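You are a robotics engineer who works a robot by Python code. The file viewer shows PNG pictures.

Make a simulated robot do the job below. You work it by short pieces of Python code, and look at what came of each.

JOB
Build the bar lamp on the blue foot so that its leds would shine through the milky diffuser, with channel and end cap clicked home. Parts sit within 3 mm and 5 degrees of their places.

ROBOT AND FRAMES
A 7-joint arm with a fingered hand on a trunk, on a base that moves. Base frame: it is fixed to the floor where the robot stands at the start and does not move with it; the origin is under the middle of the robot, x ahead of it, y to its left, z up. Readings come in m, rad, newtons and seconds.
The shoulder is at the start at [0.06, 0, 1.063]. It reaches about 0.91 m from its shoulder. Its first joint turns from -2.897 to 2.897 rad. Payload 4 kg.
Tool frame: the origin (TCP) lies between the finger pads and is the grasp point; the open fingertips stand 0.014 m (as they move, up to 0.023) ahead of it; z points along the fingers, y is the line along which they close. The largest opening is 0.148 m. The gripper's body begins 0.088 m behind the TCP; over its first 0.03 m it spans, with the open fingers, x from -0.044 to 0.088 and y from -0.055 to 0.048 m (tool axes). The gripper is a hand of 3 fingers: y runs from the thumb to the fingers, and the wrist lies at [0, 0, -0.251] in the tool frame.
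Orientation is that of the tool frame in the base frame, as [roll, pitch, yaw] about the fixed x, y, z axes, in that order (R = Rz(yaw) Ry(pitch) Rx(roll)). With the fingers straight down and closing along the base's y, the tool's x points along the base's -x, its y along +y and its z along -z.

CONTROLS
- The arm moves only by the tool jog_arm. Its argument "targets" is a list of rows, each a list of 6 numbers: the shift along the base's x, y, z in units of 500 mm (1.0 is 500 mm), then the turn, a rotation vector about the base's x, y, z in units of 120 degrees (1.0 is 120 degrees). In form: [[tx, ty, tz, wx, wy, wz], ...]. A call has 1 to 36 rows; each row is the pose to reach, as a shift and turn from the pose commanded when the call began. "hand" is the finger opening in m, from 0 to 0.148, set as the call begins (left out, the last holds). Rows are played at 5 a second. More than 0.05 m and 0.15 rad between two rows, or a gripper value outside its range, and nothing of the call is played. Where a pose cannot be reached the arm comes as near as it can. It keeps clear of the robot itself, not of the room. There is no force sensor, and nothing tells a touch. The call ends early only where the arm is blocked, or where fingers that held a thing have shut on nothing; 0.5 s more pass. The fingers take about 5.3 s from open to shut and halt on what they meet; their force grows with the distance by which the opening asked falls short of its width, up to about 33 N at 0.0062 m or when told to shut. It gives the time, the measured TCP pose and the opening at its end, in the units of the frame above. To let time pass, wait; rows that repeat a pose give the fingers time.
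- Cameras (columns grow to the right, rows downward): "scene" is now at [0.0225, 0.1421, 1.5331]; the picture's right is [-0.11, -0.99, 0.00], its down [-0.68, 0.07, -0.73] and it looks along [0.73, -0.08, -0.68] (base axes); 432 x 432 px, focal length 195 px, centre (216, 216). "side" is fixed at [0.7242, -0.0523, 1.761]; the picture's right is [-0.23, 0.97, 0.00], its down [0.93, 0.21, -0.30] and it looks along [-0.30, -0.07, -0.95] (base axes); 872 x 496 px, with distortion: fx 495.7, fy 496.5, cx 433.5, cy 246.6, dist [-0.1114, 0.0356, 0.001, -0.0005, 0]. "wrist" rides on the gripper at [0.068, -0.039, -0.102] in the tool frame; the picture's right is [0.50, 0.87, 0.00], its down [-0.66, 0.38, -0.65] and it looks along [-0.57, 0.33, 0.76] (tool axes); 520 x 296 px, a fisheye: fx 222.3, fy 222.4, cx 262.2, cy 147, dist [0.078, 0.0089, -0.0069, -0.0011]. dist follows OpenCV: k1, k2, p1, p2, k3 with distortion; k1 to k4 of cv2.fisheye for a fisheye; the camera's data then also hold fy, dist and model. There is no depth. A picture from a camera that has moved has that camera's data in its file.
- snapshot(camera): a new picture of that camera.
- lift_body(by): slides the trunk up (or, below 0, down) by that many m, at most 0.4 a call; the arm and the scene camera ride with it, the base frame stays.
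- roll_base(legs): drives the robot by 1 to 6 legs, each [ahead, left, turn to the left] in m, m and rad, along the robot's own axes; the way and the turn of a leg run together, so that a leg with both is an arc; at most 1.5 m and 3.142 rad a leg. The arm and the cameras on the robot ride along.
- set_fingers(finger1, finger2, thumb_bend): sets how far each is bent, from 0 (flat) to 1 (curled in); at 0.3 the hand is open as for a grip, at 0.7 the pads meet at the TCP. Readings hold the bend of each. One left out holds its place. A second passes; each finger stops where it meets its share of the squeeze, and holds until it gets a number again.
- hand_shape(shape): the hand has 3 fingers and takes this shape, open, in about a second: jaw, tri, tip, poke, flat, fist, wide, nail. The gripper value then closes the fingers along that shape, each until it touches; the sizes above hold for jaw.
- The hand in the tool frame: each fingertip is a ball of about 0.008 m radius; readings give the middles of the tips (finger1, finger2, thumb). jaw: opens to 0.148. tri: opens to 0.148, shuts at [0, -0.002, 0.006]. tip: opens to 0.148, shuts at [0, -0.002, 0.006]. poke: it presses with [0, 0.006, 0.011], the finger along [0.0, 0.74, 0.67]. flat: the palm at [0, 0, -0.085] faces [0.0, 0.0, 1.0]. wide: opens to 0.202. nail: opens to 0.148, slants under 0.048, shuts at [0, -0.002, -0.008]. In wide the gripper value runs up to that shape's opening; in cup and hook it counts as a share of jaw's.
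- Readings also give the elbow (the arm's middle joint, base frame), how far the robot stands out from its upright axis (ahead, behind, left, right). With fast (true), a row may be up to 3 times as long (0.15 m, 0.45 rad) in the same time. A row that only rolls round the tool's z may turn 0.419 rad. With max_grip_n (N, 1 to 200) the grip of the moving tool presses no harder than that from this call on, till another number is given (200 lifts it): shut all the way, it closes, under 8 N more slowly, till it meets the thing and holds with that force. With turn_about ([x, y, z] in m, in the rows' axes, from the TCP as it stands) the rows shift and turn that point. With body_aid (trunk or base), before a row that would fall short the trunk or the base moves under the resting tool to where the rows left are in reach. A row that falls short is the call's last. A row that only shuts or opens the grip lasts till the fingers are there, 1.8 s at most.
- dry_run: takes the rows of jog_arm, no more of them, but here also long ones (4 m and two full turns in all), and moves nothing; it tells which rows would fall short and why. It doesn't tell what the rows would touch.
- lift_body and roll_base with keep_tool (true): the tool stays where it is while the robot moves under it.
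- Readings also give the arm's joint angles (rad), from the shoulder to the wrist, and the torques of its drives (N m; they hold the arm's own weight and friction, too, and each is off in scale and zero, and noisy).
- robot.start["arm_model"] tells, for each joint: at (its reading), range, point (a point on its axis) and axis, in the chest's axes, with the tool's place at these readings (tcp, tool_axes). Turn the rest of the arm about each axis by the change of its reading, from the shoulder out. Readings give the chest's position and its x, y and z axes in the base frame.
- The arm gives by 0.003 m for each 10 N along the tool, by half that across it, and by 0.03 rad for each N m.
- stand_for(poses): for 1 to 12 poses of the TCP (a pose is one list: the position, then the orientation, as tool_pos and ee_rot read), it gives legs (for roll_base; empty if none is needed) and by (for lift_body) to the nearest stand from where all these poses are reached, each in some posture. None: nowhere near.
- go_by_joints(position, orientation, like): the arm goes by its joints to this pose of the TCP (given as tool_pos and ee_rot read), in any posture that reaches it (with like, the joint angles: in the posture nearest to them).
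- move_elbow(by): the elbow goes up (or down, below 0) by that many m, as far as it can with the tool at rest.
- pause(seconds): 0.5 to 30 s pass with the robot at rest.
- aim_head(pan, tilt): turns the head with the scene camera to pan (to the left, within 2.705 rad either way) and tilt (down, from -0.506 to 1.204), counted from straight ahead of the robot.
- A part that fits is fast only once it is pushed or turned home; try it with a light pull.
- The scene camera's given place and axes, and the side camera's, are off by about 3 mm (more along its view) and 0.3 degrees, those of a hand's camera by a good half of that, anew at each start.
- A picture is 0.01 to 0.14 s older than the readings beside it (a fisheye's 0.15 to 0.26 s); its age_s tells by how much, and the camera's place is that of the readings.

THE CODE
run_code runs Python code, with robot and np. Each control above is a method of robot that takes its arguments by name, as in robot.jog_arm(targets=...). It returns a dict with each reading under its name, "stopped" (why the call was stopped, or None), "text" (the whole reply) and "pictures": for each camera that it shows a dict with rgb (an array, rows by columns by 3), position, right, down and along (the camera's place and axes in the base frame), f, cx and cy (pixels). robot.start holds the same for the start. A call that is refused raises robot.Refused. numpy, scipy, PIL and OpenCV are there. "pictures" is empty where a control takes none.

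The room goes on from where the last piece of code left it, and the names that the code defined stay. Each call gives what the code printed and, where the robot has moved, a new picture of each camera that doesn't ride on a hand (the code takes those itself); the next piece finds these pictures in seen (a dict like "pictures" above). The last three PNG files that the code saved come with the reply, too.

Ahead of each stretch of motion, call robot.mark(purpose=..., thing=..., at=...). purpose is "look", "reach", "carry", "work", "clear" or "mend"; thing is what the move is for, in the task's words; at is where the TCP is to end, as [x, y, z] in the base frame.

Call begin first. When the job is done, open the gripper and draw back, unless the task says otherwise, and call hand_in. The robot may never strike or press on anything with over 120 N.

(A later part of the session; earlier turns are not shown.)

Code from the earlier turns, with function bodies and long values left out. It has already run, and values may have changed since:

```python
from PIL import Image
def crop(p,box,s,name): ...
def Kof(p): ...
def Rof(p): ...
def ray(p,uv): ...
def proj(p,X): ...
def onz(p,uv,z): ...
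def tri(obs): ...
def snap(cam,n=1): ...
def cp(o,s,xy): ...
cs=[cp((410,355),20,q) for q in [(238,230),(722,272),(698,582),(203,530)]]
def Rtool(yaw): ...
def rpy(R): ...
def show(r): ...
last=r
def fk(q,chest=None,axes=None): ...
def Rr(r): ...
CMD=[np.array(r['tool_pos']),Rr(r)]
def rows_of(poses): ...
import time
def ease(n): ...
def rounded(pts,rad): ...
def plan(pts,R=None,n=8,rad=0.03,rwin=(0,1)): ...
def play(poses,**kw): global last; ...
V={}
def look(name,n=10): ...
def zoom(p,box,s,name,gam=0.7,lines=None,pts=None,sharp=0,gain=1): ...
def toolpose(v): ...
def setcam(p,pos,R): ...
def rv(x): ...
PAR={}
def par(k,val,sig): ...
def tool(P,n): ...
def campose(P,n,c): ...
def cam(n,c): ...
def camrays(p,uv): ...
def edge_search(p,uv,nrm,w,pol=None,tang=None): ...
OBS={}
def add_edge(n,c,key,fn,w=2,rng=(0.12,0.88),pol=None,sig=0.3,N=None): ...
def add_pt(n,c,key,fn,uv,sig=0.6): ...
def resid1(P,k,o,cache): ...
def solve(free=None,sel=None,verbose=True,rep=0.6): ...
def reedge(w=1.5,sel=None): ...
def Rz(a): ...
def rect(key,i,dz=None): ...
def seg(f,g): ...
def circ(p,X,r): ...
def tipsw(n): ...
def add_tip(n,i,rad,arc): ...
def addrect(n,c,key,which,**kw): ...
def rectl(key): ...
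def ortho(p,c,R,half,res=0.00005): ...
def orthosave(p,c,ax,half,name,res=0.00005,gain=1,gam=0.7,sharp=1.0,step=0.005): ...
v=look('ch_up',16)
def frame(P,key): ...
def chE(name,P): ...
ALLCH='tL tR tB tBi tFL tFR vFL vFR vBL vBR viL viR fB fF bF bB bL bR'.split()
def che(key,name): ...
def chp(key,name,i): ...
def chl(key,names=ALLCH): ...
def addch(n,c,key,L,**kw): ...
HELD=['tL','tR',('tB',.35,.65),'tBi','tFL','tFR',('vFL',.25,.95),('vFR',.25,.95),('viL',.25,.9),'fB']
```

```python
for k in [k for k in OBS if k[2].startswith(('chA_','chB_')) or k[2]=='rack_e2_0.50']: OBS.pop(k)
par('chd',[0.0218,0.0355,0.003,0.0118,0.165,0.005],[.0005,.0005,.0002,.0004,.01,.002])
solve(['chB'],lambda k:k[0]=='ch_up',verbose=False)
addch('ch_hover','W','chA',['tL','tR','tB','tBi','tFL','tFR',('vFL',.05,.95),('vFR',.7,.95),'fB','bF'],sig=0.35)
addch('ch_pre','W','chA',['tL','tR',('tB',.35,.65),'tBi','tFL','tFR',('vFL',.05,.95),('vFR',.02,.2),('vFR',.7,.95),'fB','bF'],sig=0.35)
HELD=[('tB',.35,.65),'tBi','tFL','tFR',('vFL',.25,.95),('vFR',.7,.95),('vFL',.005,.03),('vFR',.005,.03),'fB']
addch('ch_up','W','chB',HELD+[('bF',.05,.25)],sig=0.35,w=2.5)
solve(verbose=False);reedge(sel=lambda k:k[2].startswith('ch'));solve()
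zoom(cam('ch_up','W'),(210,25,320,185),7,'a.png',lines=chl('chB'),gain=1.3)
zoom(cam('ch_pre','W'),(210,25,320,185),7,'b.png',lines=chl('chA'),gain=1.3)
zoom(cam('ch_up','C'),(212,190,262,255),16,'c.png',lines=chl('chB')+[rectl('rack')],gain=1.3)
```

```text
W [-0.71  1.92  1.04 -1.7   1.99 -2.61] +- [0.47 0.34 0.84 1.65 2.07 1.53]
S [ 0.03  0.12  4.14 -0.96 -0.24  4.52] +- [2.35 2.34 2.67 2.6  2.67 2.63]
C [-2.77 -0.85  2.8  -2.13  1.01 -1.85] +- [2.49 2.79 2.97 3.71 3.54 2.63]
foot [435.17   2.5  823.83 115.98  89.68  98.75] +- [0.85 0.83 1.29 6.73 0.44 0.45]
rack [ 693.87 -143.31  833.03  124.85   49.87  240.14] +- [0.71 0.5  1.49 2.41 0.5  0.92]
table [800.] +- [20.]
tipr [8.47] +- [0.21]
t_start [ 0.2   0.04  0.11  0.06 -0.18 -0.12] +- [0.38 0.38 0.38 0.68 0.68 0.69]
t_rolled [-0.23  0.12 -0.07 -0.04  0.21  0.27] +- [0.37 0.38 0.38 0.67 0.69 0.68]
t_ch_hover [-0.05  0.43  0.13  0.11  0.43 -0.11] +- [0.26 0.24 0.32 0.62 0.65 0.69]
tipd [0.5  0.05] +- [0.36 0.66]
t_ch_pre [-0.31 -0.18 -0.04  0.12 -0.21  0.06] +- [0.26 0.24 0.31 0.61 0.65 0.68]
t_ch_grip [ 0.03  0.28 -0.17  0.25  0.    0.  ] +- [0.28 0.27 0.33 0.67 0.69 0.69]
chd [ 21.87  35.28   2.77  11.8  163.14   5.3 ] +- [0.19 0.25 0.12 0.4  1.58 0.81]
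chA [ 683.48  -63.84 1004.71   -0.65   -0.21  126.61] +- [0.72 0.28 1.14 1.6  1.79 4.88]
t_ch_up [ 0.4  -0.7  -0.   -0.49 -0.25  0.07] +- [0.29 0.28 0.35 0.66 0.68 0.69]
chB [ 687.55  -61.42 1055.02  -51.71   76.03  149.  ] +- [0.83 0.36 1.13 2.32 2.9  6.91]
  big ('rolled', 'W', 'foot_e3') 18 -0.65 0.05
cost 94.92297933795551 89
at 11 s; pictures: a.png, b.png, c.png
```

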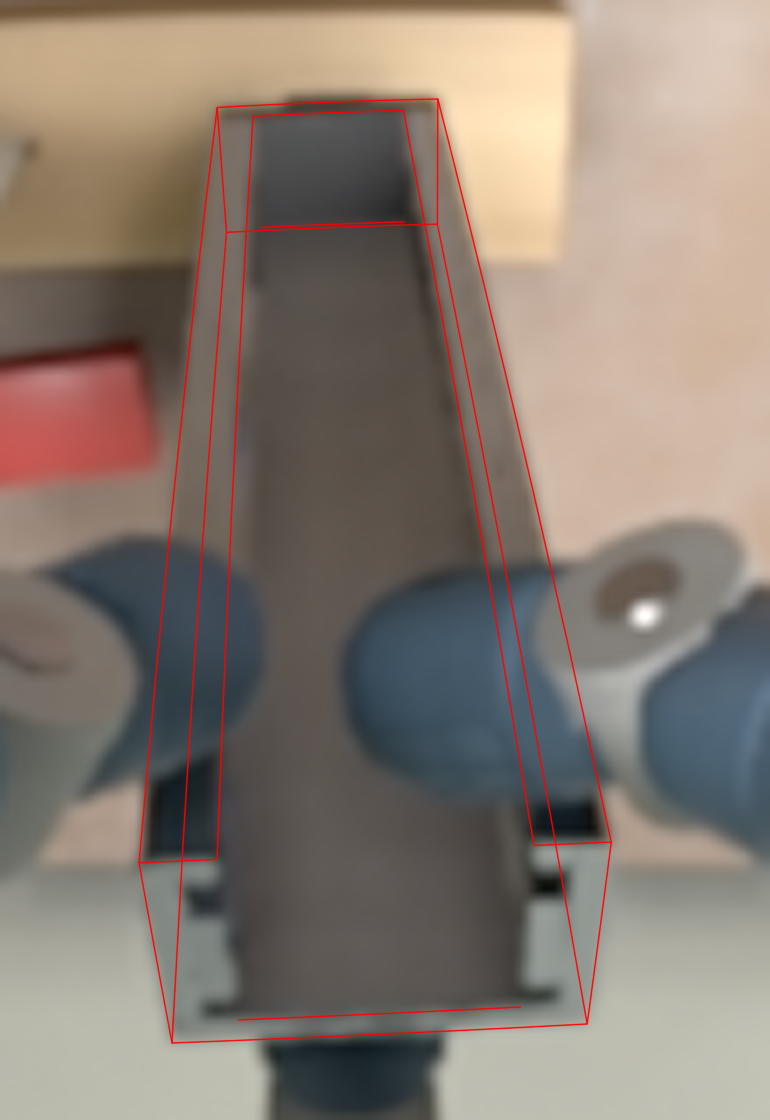

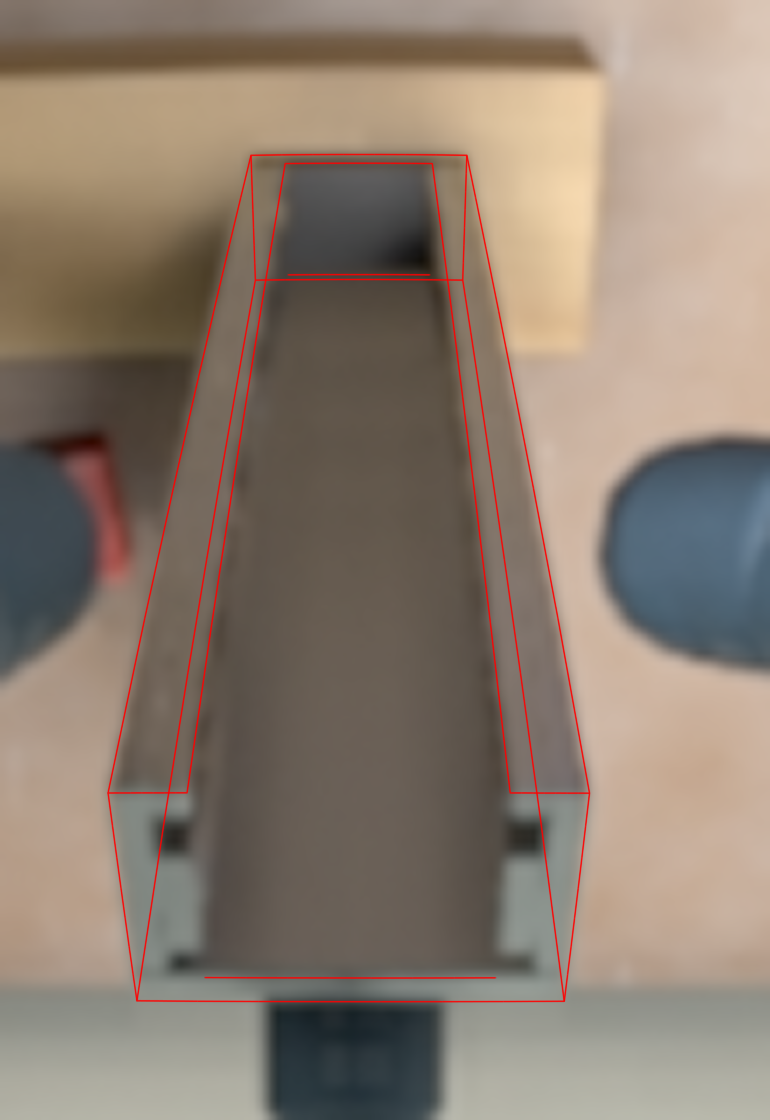

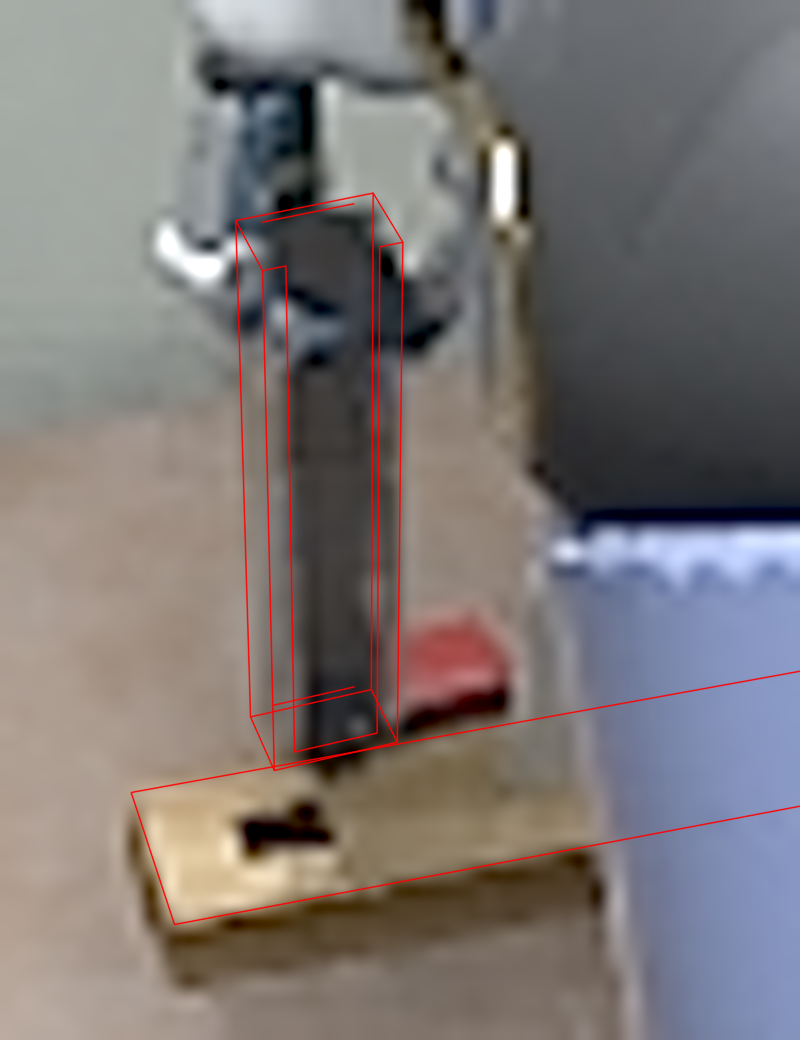

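```python
def cmd_for(pd,Rd,po,Ro,cmd):
    D=Rd@Ro.T;return pd+D@(cmd[0]-po),D@cmd[1]
po,Ro=frame(PAR,'chB');Rf=Rz(0.120)
pd=PAR['foot'][:3]+Rf@[0.018,-0.003,0]+[0,0,0.169+0.036]
pc,Rc=cmd_for(pd,Rf,po,Ro,V['ch_up']['cmd']);print(pc)
robot.mark(purpose='carry',thing='channel',at=list(pc))
r=play(plan([(CMD[0]+pc)/2+[0,0,0.015],pc],Rc,n=12,rad=0.15))
v=look('ch_near',24)
p=cam('ch_near','W')
par('chC',list(pd)+[0,0,0.12],[.01]*3+[.2,.2,.2])
zoom(p,(190,0,340,185),6,'a.png',lines=chl('chC')+[rectl('foot')],gain=1.3)
zoom(cam('ch_near','S'),(455,190,545,300),10,'b.png',gain=1.1)
zoom(cam('ch_near','C'),(190,240,260,320),13,'c.png',gain=1.3)
```

```text
[ 0.4458 -0.0014  1.0148]
t 13.5 cmd [ 0.4458 -0.0014  1.0148] meas-cmd mm [0.3502 0.554  1.3373] fk-cmd [-0.688   1.4383  0.0664] rot err mrad [-3.119   2.2419  2.5701]
  gap 0.0274 tips [[0.0105, 0.0046, 0.0018], [-0.0206, 0.0118, 0.0058], [0.0002, -0.0166, 0.0046]] bend [0.7, 0.61, 0.63] 
  q [-0.393, -0.148, -0.143, 2.26, 0.009, 0.944, -0.899] tau [-0.24, -5.23, 0.14, -6.63, 0.12, -0.03, -0.04] chest [0.0915, -0.0782, 1.0618]
  sd 3.83473120560344 cam in cmd tool [ 0.0676 -0.0386 -0.1026]
at 14 s; pictures: scene, side, a.png, b.png, c.png
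```

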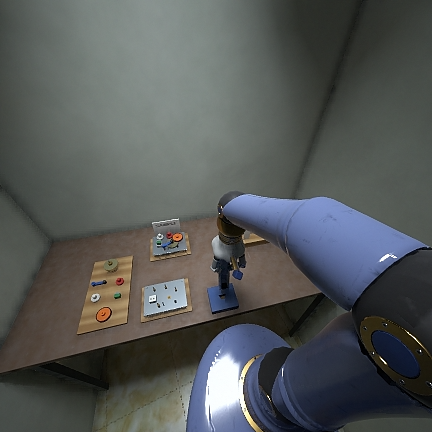

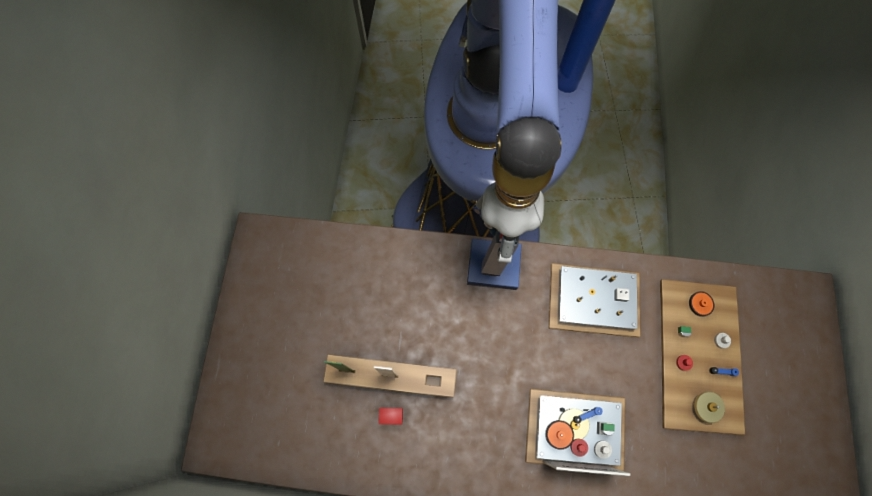

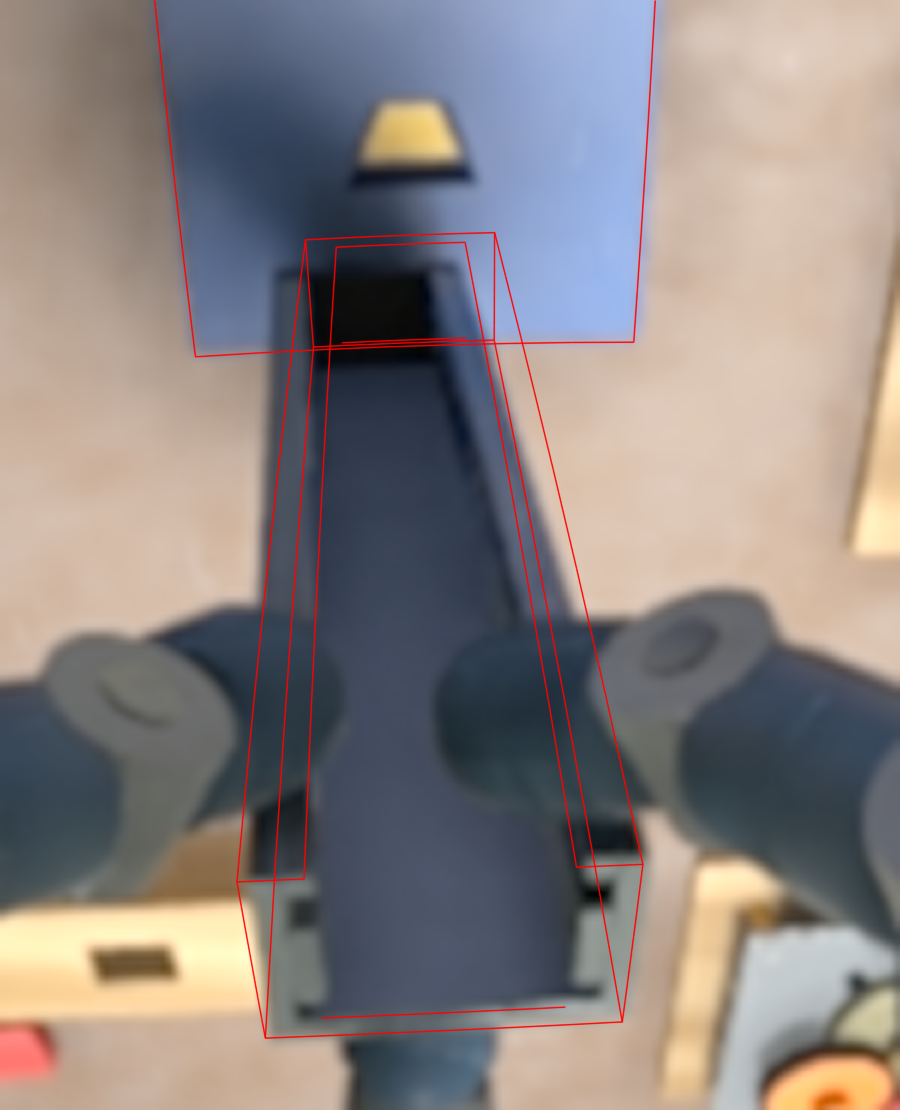

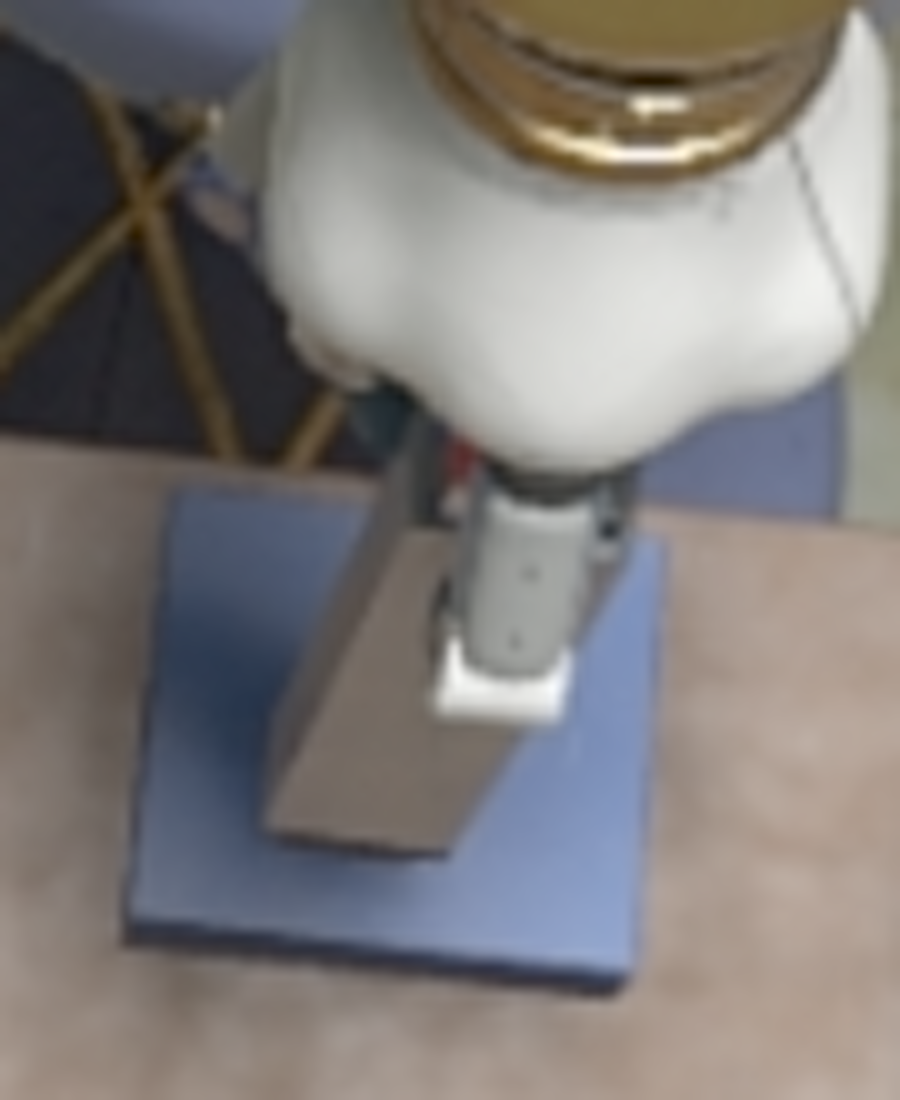

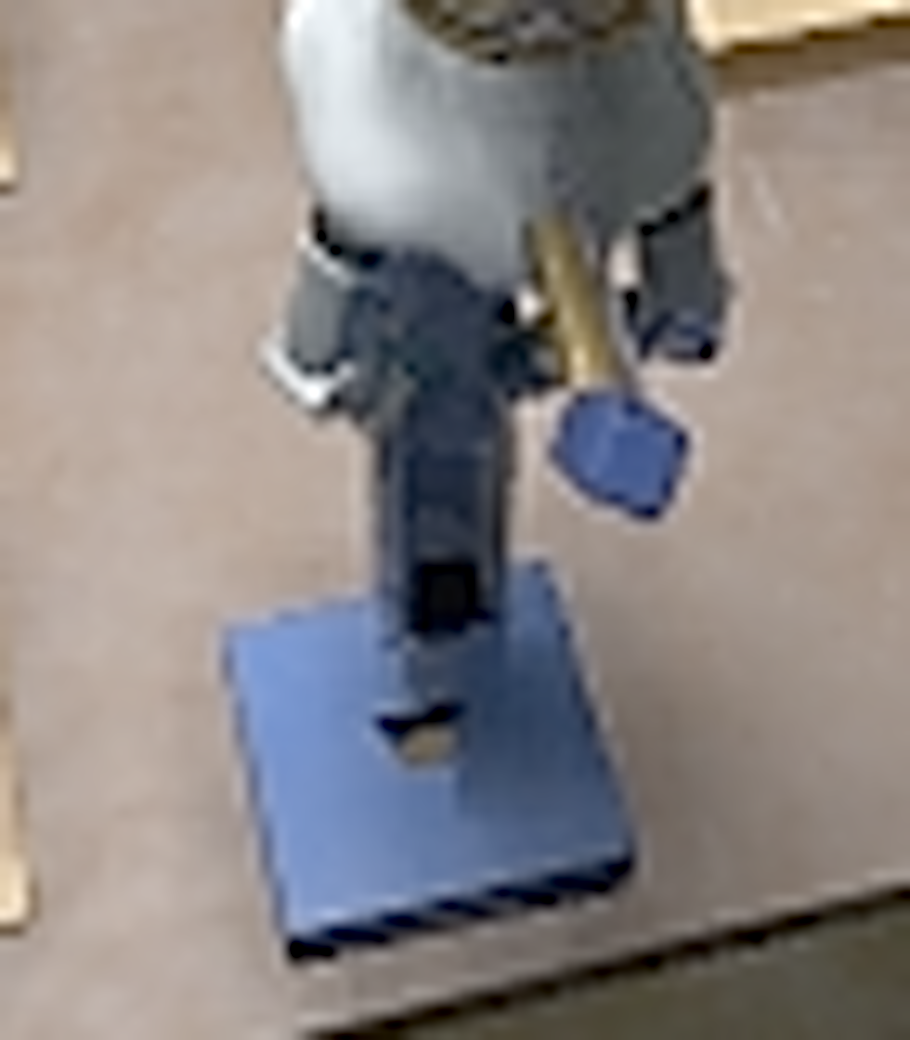

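```python
n='ch_near'
for i,(nm,j,q) in enumerate([('tR',0,(243,882)),('tL',0,(642,853)),('tL',1,(622,1016)),('tR',1,(272,1040)),('bF',0,(274,268)),('bF',1,(456,263))]):
    add_pt(n,'W','chC%d'%i,chp('chC',nm,j),cp((190,0),6,q),1.5)
for i,(nm,j,q) in enumerate([('bB',0,(265,830)),('bB',1,(450,850))]): add_pt(n,'S','chC%d'%i,chp('chC',nm,j),cp((455,190),10,q),1)
solve(['chC'],lambda k:k[0]==n)
addrect(n,'W','foot',[(1,.25,.95),(2,.05,.25),(2,.85,.97),(3,.05,.75)],pol=[-1,0.3,1.6])
addch(n,'W','chC',[('tB',.35,.65),'tBi','tFL','tFR',('vFL',.25,.95),('vFR',.25,.95),('vFL',.005,.03),('vFR',.005,.03),'fB'],sig=0.35)
addch(n,'S','chC',[('vBL',.6,.95),('vBR',.1,.9),('vFR',.3,.9)],sig=0.35)
par('sock',[0,0,0.018,0.015,0.029,0.015,0],[.0007,.0004,.003,.003,.003,.005,.003]) # dx,dy,depth,narrow,wide,deep,yaw
def sockp(i,deep=0):
    def f(P):
        dx,dy,D,a,b,h,yw=P['sock'];q=[(-D/2,-a/2),(-D/2,a/2),(D/2,b/2),(D/2,-b/2)][i%4]
        return P['foot'][:3]+Rz(P['foot'][3]+yw)@[q[0]+dx,q[1]+dy,-h*deep]
    return f
def sockl(deep=0): return [sockp(i,deep)(PAR) for i in range(5)]
for i in range(4):
    add_edge(n,'W','sock%d'%i,seg(sockp(i),sockp(i+1)),pol=[0,0,-1],w=1.5)
    if i<2: add_edge('start','S','sock%d'%i,seg(sockp(i),sockp(i+1)),pol=[0,0,-1],w=1.5)
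add_edge(n,'W','sockd',seg(sockp(2,1),sockp(3,1)),pol=[1,0.5,0],rng=(.25,.75));add_edge('start','S','sockd',seg(sockp(0,1),sockp(1,1)),pol=[1,0.5,0],rng=(.25,.75))
solve(verbose=False);reedge(sel=lambda k:k[0]==n);solve()
zoom(cam(n,'W'),(210,0,310,75),12,'a.png',lines=chl('chC')+[rectl('foot'),sockl(),sockl(1)],gain=1.5)
zoom(cam(n,'S'),(460,225,530,295),14,'b.png',lines=chl('chC')+[rectl('foot')],gain=1.1)
zoom(cam(n,'C'),(200,260,250,320),16,'c.png',lines=chl('chC')+[rectl('foot'),sockl()],gain=1.3)
```

```text
chC [ 453.92    2.11 1027.88  -38.64  -32.64  116.85] +- [ 1.67  0.52  1.55  6.45 11.74 24.07]
cost 0.6923331723670094 8
no edge ch_near W sock0
W [-0.87  1.92  1.13 -1.72  2.68 -3.29] +- [0.45 0.34 0.84 1.55 1.91 1.39]
S [ 0.43  0.68  4.98 -1.34  0.03  4.05] +- [2.28 1.96 2.3  2.19 2.56 1.82]
C [-3.67 -0.15  3.11 -2.13  0.89 -2.25] +- [2.41 2.68 2.93 3.65 3.48 2.24]
foot [434.79   2.96 823.15 115.75  89.67  98.94] +- [0.67 0.53 1.15 3.82 0.41 0.33]
rack [ 693.94 -143.27  832.43  125.14   49.9   240.48] +- [0.68 0.49 1.38 2.33 0.49 0.85]
table [800.] +- [20.]
tipr [8.46] +- [0.21]
t_start [ 0.13  0.04  0.05  0.02 -0.09 -0.07] +- [0.37 0.38 0.38 0.68 0.68 0.68]
t_rolled [-0.29  0.11 -0.11 -0.09  0.26  0.32] +- [0.37 0.38 0.38 0.67 0.69 0.68]
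t_ch_hover [-0.07  0.47  0.14  0.12  0.44 -0.12] +- [0.26 0.23 0.32 0.62 0.64 0.69]
tipd [0.46 0.09] +- [0.36 0.65]
t_ch_pre [-0.37 -0.13 -0.07  0.13 -0.21  0.05] +- [0.25 0.23 0.3  0.61 0.65 0.68]
t_ch_grip [-0.02  0.33 -0.19  0.29  0.03 -0.01] +- [0.28 0.26 0.33 0.67 0.69 0.69]
chd [ 21.92  35.33   2.83  11.8  163.5    5.36] +- [0.16 0.19 0.11 0.4  1.15 0.78]
chA [ 683.62  -63.75 1004.42   -0.44    0.01  127.11] +- [0.63 0.28 1.03 1.56 1.7  4.84]
t_ch_up [ 0.38 -0.67  0.   -0.47 -0.24  0.06] +- [0.29 0.28 0.35 0.66 0.68 0.69]
chB [ 687.75  -61.36 1054.76  -51.41   76.26  149.57] +- [0.73 0.35 1.04 2.25 2.77 6.88]
t_ch_near [ 0.28 -0.16  0.13 -0.05 -0.19 -0.01] +- [0.34 0.34 0.38 0.68 0.69 0.7 ]
chC [ 454.26    2.33 1028.01  -39.57  -35.89  104.3 ] +- [0.75 0.4  1.   2.36 2.86 6.53]
sock [-0.17 -0.4  17.29 17.03 28.1  19.37  0.26] +- [0.24 0.21 0.54 0.74 0.79 1.04 2.97]
  big ('rolled', 'W', 'foot_e3') 18 -0.62 0.05
  big ('ch_near', 'W', 'chC1') 3 0.55 0.43
cost 126.31064174135716 120
at 14 s; pictures: a.png, b.png, c.png
```

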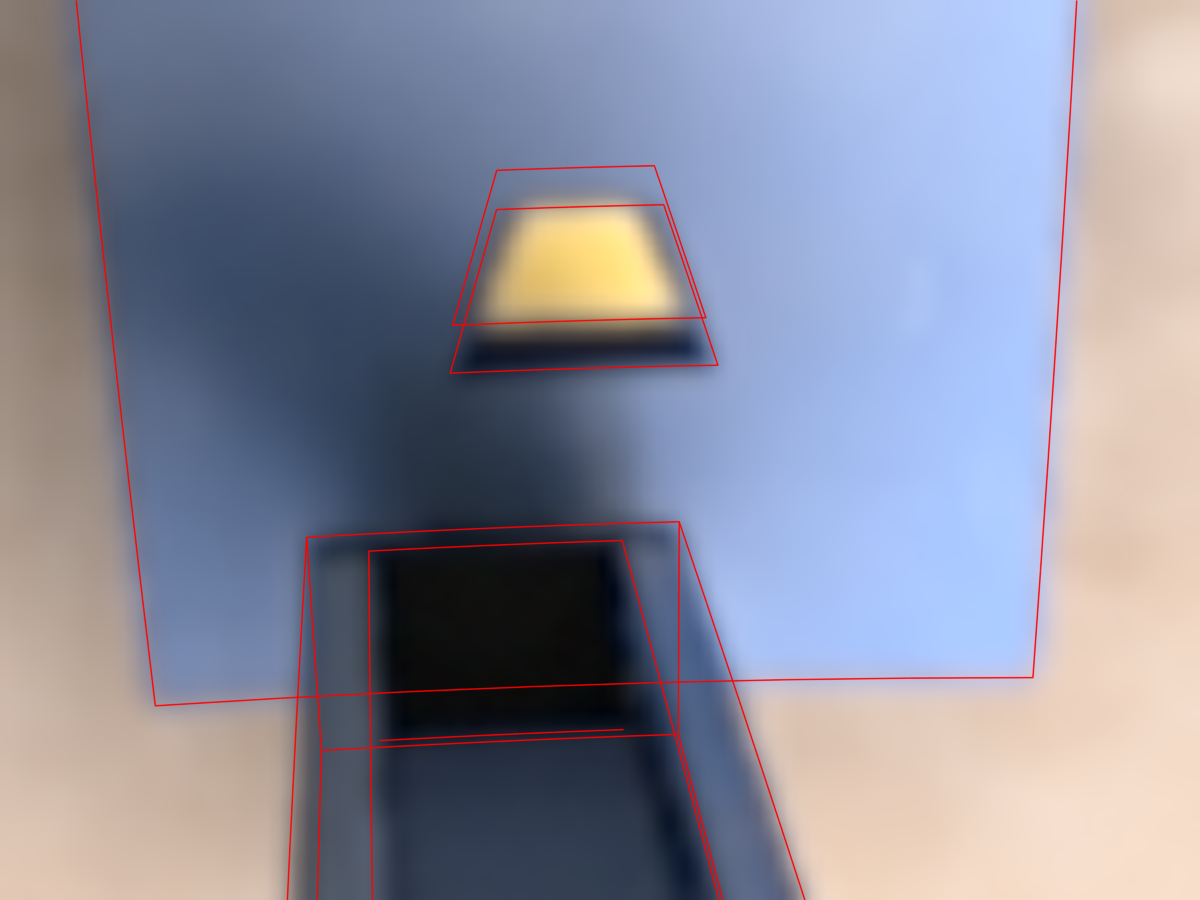

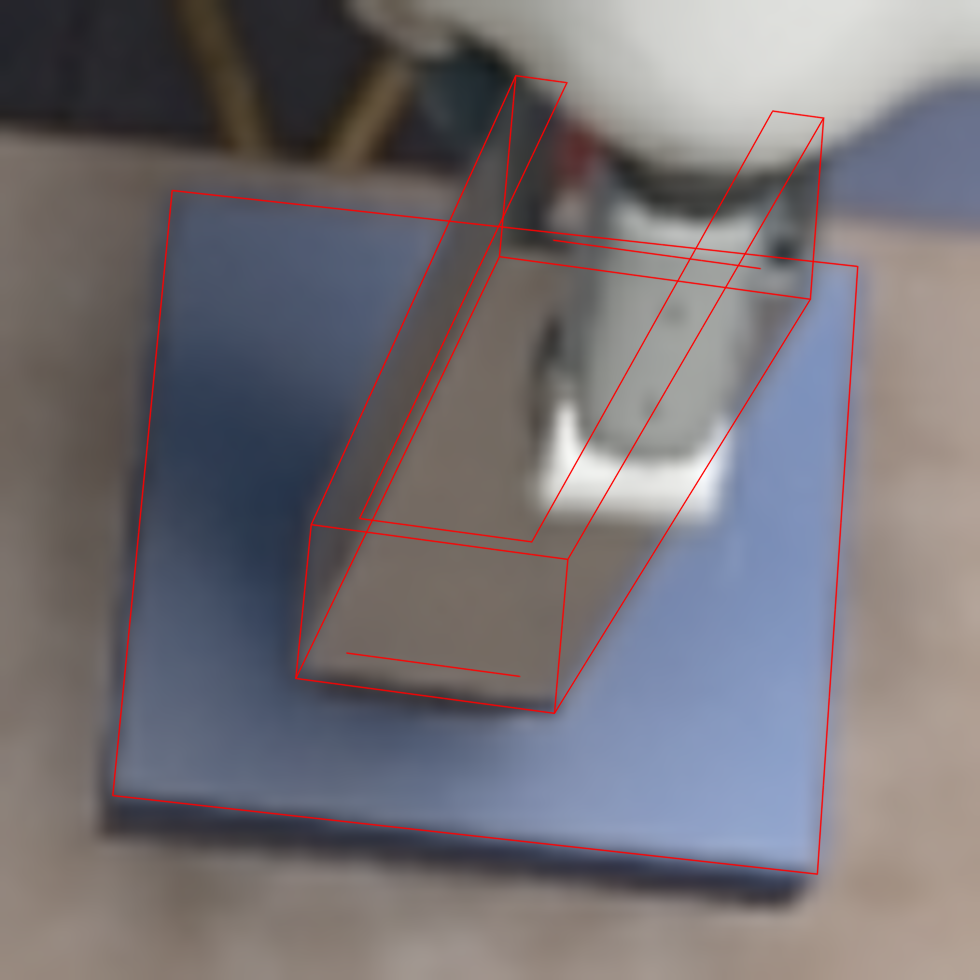

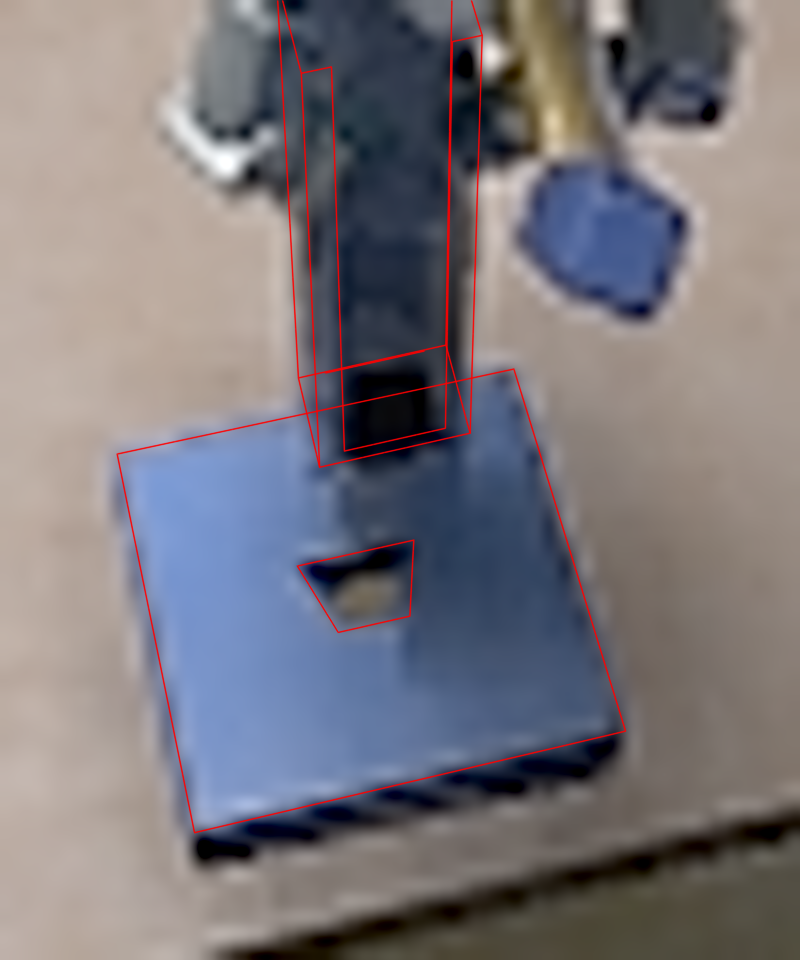

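```python
A=Rz(PAR['rack'][3]);_=orthosave(cam('ch_near','S'),[PAR['chA'][0],PAR['chA'][1],PAR['rack'][2]],(A[:,1],A[:,0]),(0.025,0.018),'c.png')
SK=PAR['foot'][:3]+Rz(0.117)@[-0.0003,-0.0003,0];Rf=Rz(0.118)
po,Ro=frame(PAR,'chC');pd=SK+[0,0,0.169+0.020]
pc,Rc=cmd_for(pd,Rf,po,Ro,V['ch_near']['cmd']);print(pc)
robot.mark(purpose='carry',thing='channel',at=list(pc))
r=play(plan([pc+[0,0,0.008],pc],Rc,n=6,rad=0.02,rwin=(0,0.8)))
n='ch_over';v=look(n,24);p=cam(n,'W')
par('chD',list(pd)+[0,0,0.118],[.01]*3+[.2,.2,.2])
zoom(p,(190,0,340,185),6,'a.png',lines=chl('chD')+[rectl('foot'),sockl()],gain=1.4)
zoom(cam(n,'S'),(460,215,530,295),14,'b.png',lines=chl('chD')+[rectl('foot')],gain=1.1)
```

```text
[ 0.4257 -0.0007  0.9991]
t 15.2 cmd [ 0.4257 -0.0007  0.9991] meas-cmd mm [-1.1931  0.6562  1.1198] fk-cmd [-0.932   0.5258  1.0196] rot err mrad [-6.47   -3.0806  0.5619]
  gap 0.0266 tips [[0.0053, 0.0005, -0.0018], [-0.019, 0.0131, 0.0059], [0.0009, -0.0138, 0.0022]] bend [0.73, 0.62, 0.64] 
  q [-0.393, -0.171, -0.162, 2.332, 0.056, 0.916, -0.953] tau [0.0, -5.44, 0.11, -6.03, 0.12, -0.13, -0.02] chest [0.0914, -0.0782, 1.0618]
  sd 3.557130175252941 cam in cmd tool [ 0.0688 -0.0393 -0.1047]
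at 15 s; pictures: scene, side, c.png, a.png, b.png
```

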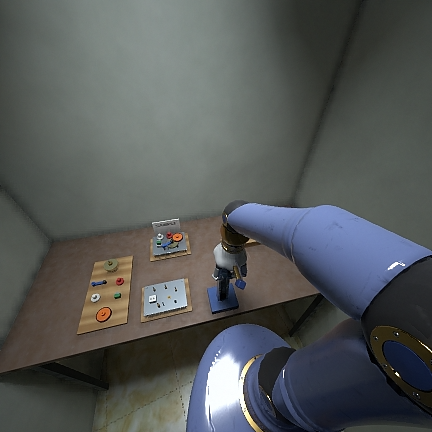

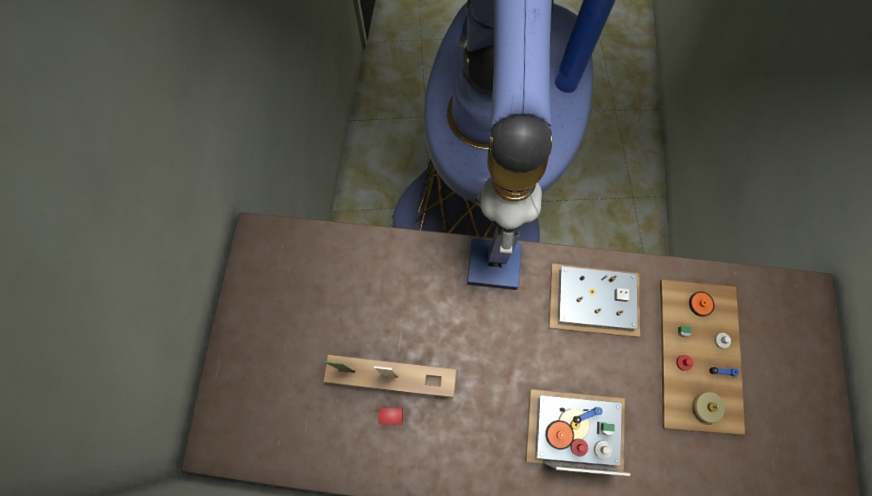

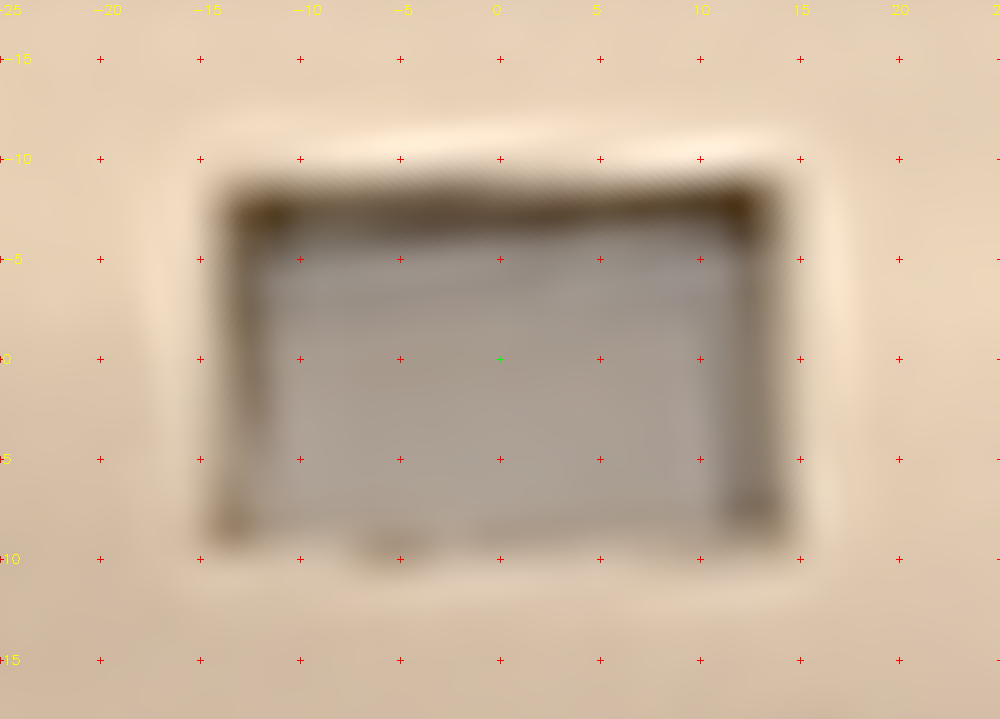

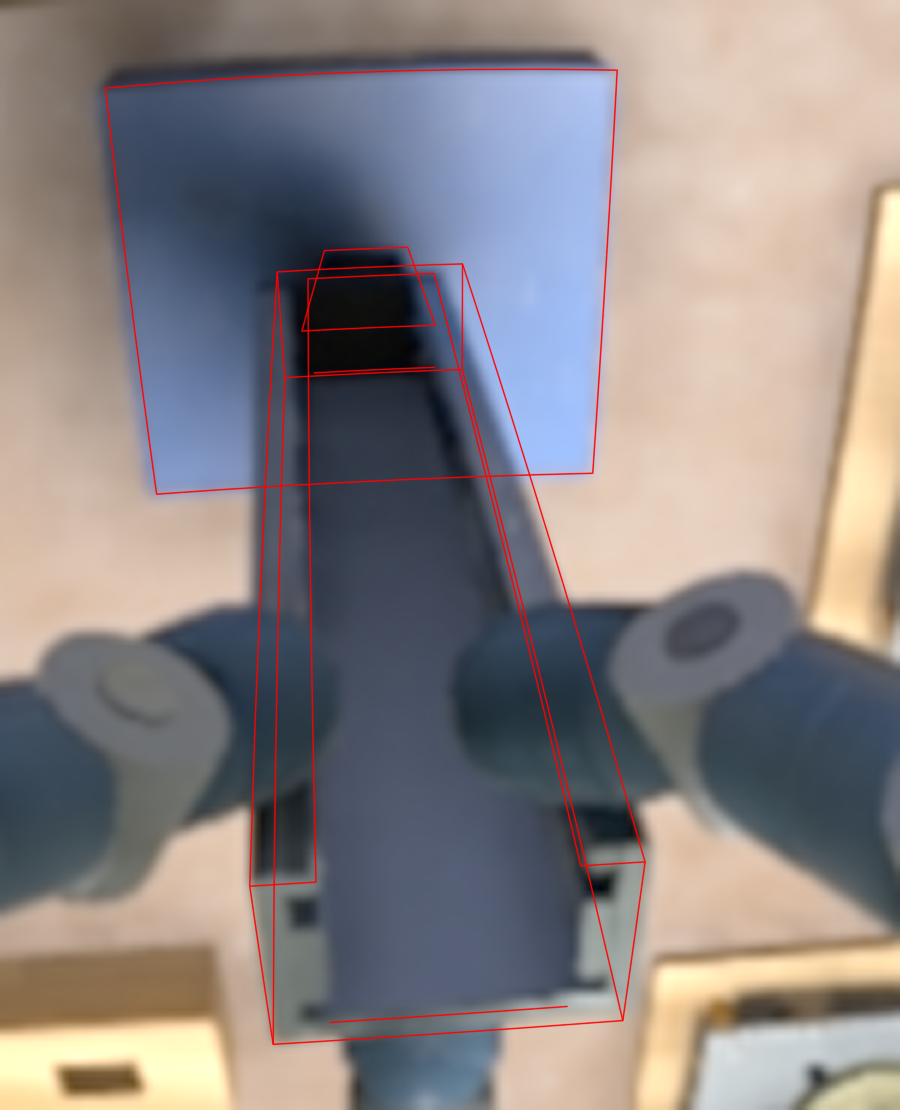

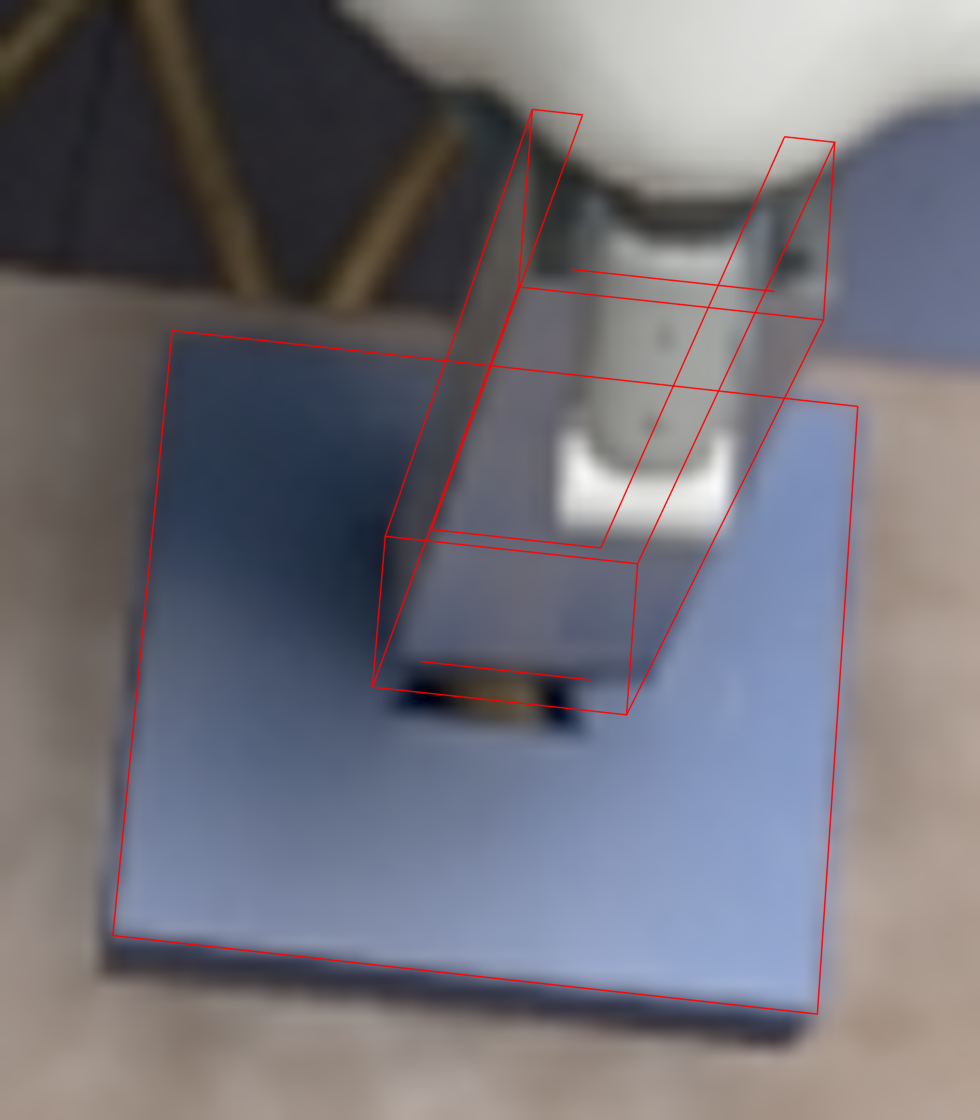

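```python
ims=[];sims=[]
for i in range(6):
    w=snap('wrist',1);s=snap('side',1);ims.append(w['rgb'][20:185,205:315]);sims.append(s['rgb'][215:295,465:530]);print(w['position'],w['age_s'],s['age_s']);time.sleep(0.3)
crop(np.hstack(ims),(0,0,660,165),2.6,'a.png');crop(np.hstack(sims),(0,0,390,80),4.4,'b.png')
zoom(cam('ch_over','C'),(200,260,250,320),16,'c.png',lines=chl('chD')+[rectl('foot'),sockl()],gain=1.3)
```

```text
[ 0.3427 -0.0177  1.0994] 0.204 0.072
[ 0.3427 -0.0177  1.0994] 0.204 0.072
[ 0.3427 -0.0177  1.0994] 0.204 0.072
[ 0.3427 -0.0177  1.0994] 0.204 0.072
[ 0.3427 -0.0177  1.0994] 0.204 0.072
[ 0.3427 -0.0177  1.0994] 0.204 0.072
at 15 s; pictures: a.png, b.png, c.png
```

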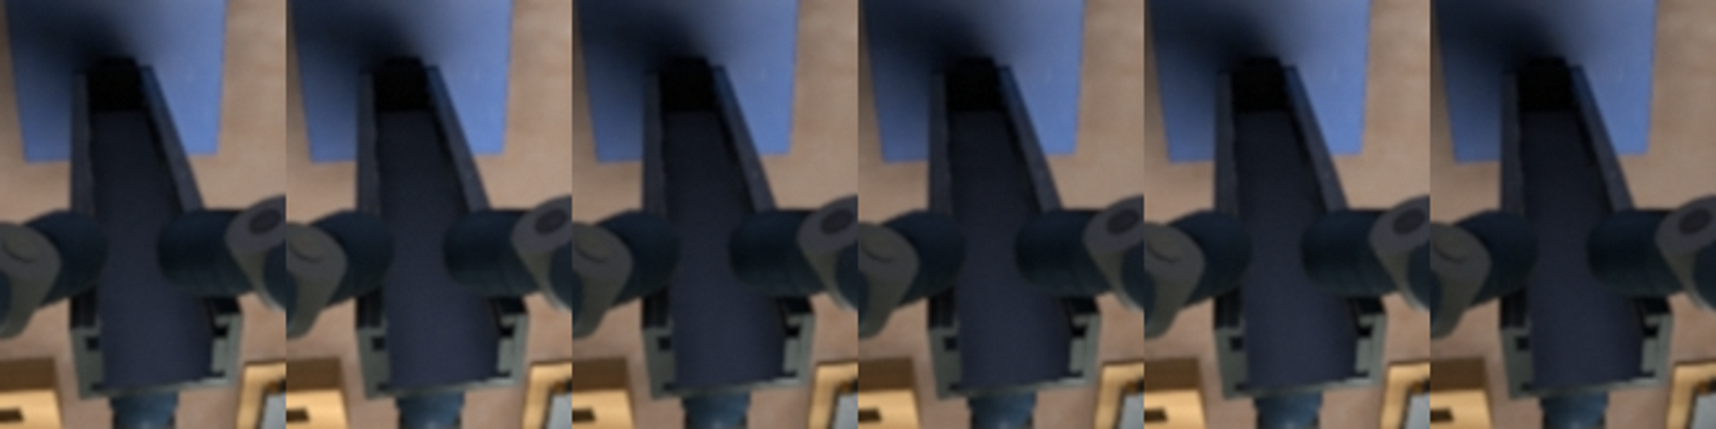

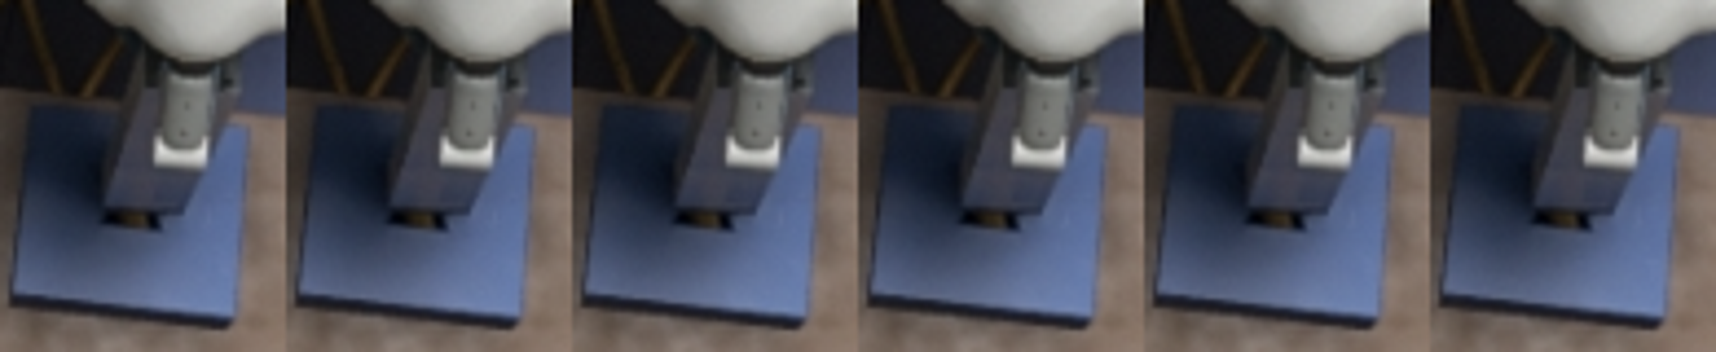

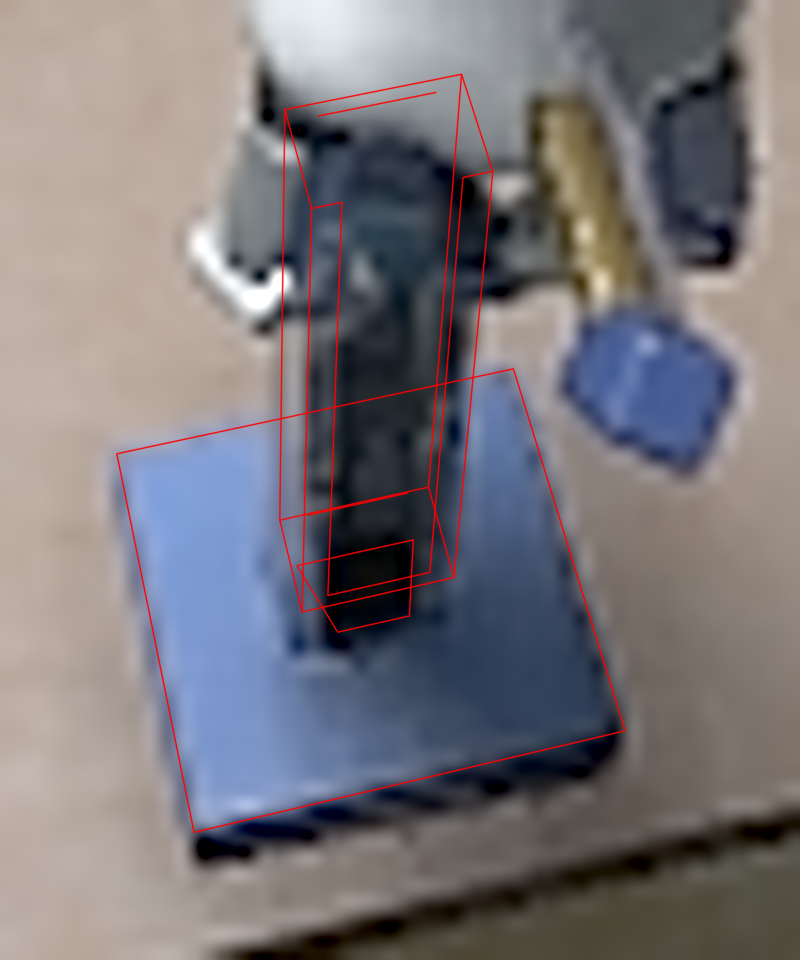

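```python
def wait(s=0.5):
    global last
    last=robot.pause(seconds=s);print('t',last['time'],'gap',last['finger_gap'],last['bend'],last['fingertips'],last['joint torques'],last['tool_pos'],last['ee_rot']);return last
ims=[];sims=[]
for i in range(2):
    wait(0.5);n='ch_w%d'%i;v=look(n,12)
    zoom(cam(n,'W'),(205,20,315,185),6,'t.png',lines=chl('chD')+[sockl()],gain=1.4);ims.append(np.array(Image.open('t.png')))
    zoom(cam(n,'S'),(470,215,530,280),12,'t.png',lines=chl('chD'),gain=1.1);sims.append(np.array(Image.open('t.png')))
import os;os.remove('t.png')
Image.fromarray(np.hstack(ims)).save('a.png');Image.fromarray(np.hstack(sims)).save('b.png')
```

```text
t 15.7 gap 0.0284 [0.69, 0.61, 0.63] [[0.0115, 0.0049, 0.0021], [-0.0207, 0.0113, 0.0065], [-0.0004, -0.0168, 0.003]] [-0.27, -4.93, 0.18, -6.26, 0.14, -0.04, -0.01] [0.4245, 0.0, 1.0003] [3.048, 0.006, 2.723]
  sd 4.362129916525757 cam in cmd tool [ 0.0688 -0.0393 -0.1047]
t 16.2 gap 0.0271 [0.71, 0.61, 0.64] [[0.008, 0.0031, 0.0013], [-0.0207, 0.0113, 0.0065], [-0.0004, -0.0157, 0.0032]] [-0.21, -5.01, 0.22, -6.2, 0.1, -0.12, 0.0] [0.4245, 0.0, 1.0003] [3.048, 0.006, 2.723]
  sd 4.060590930168318 cam in cmd tool [ 0.0688 -0.0393 -0.1047]
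at 16 s; pictures: scene, side, a.png, b.png
```

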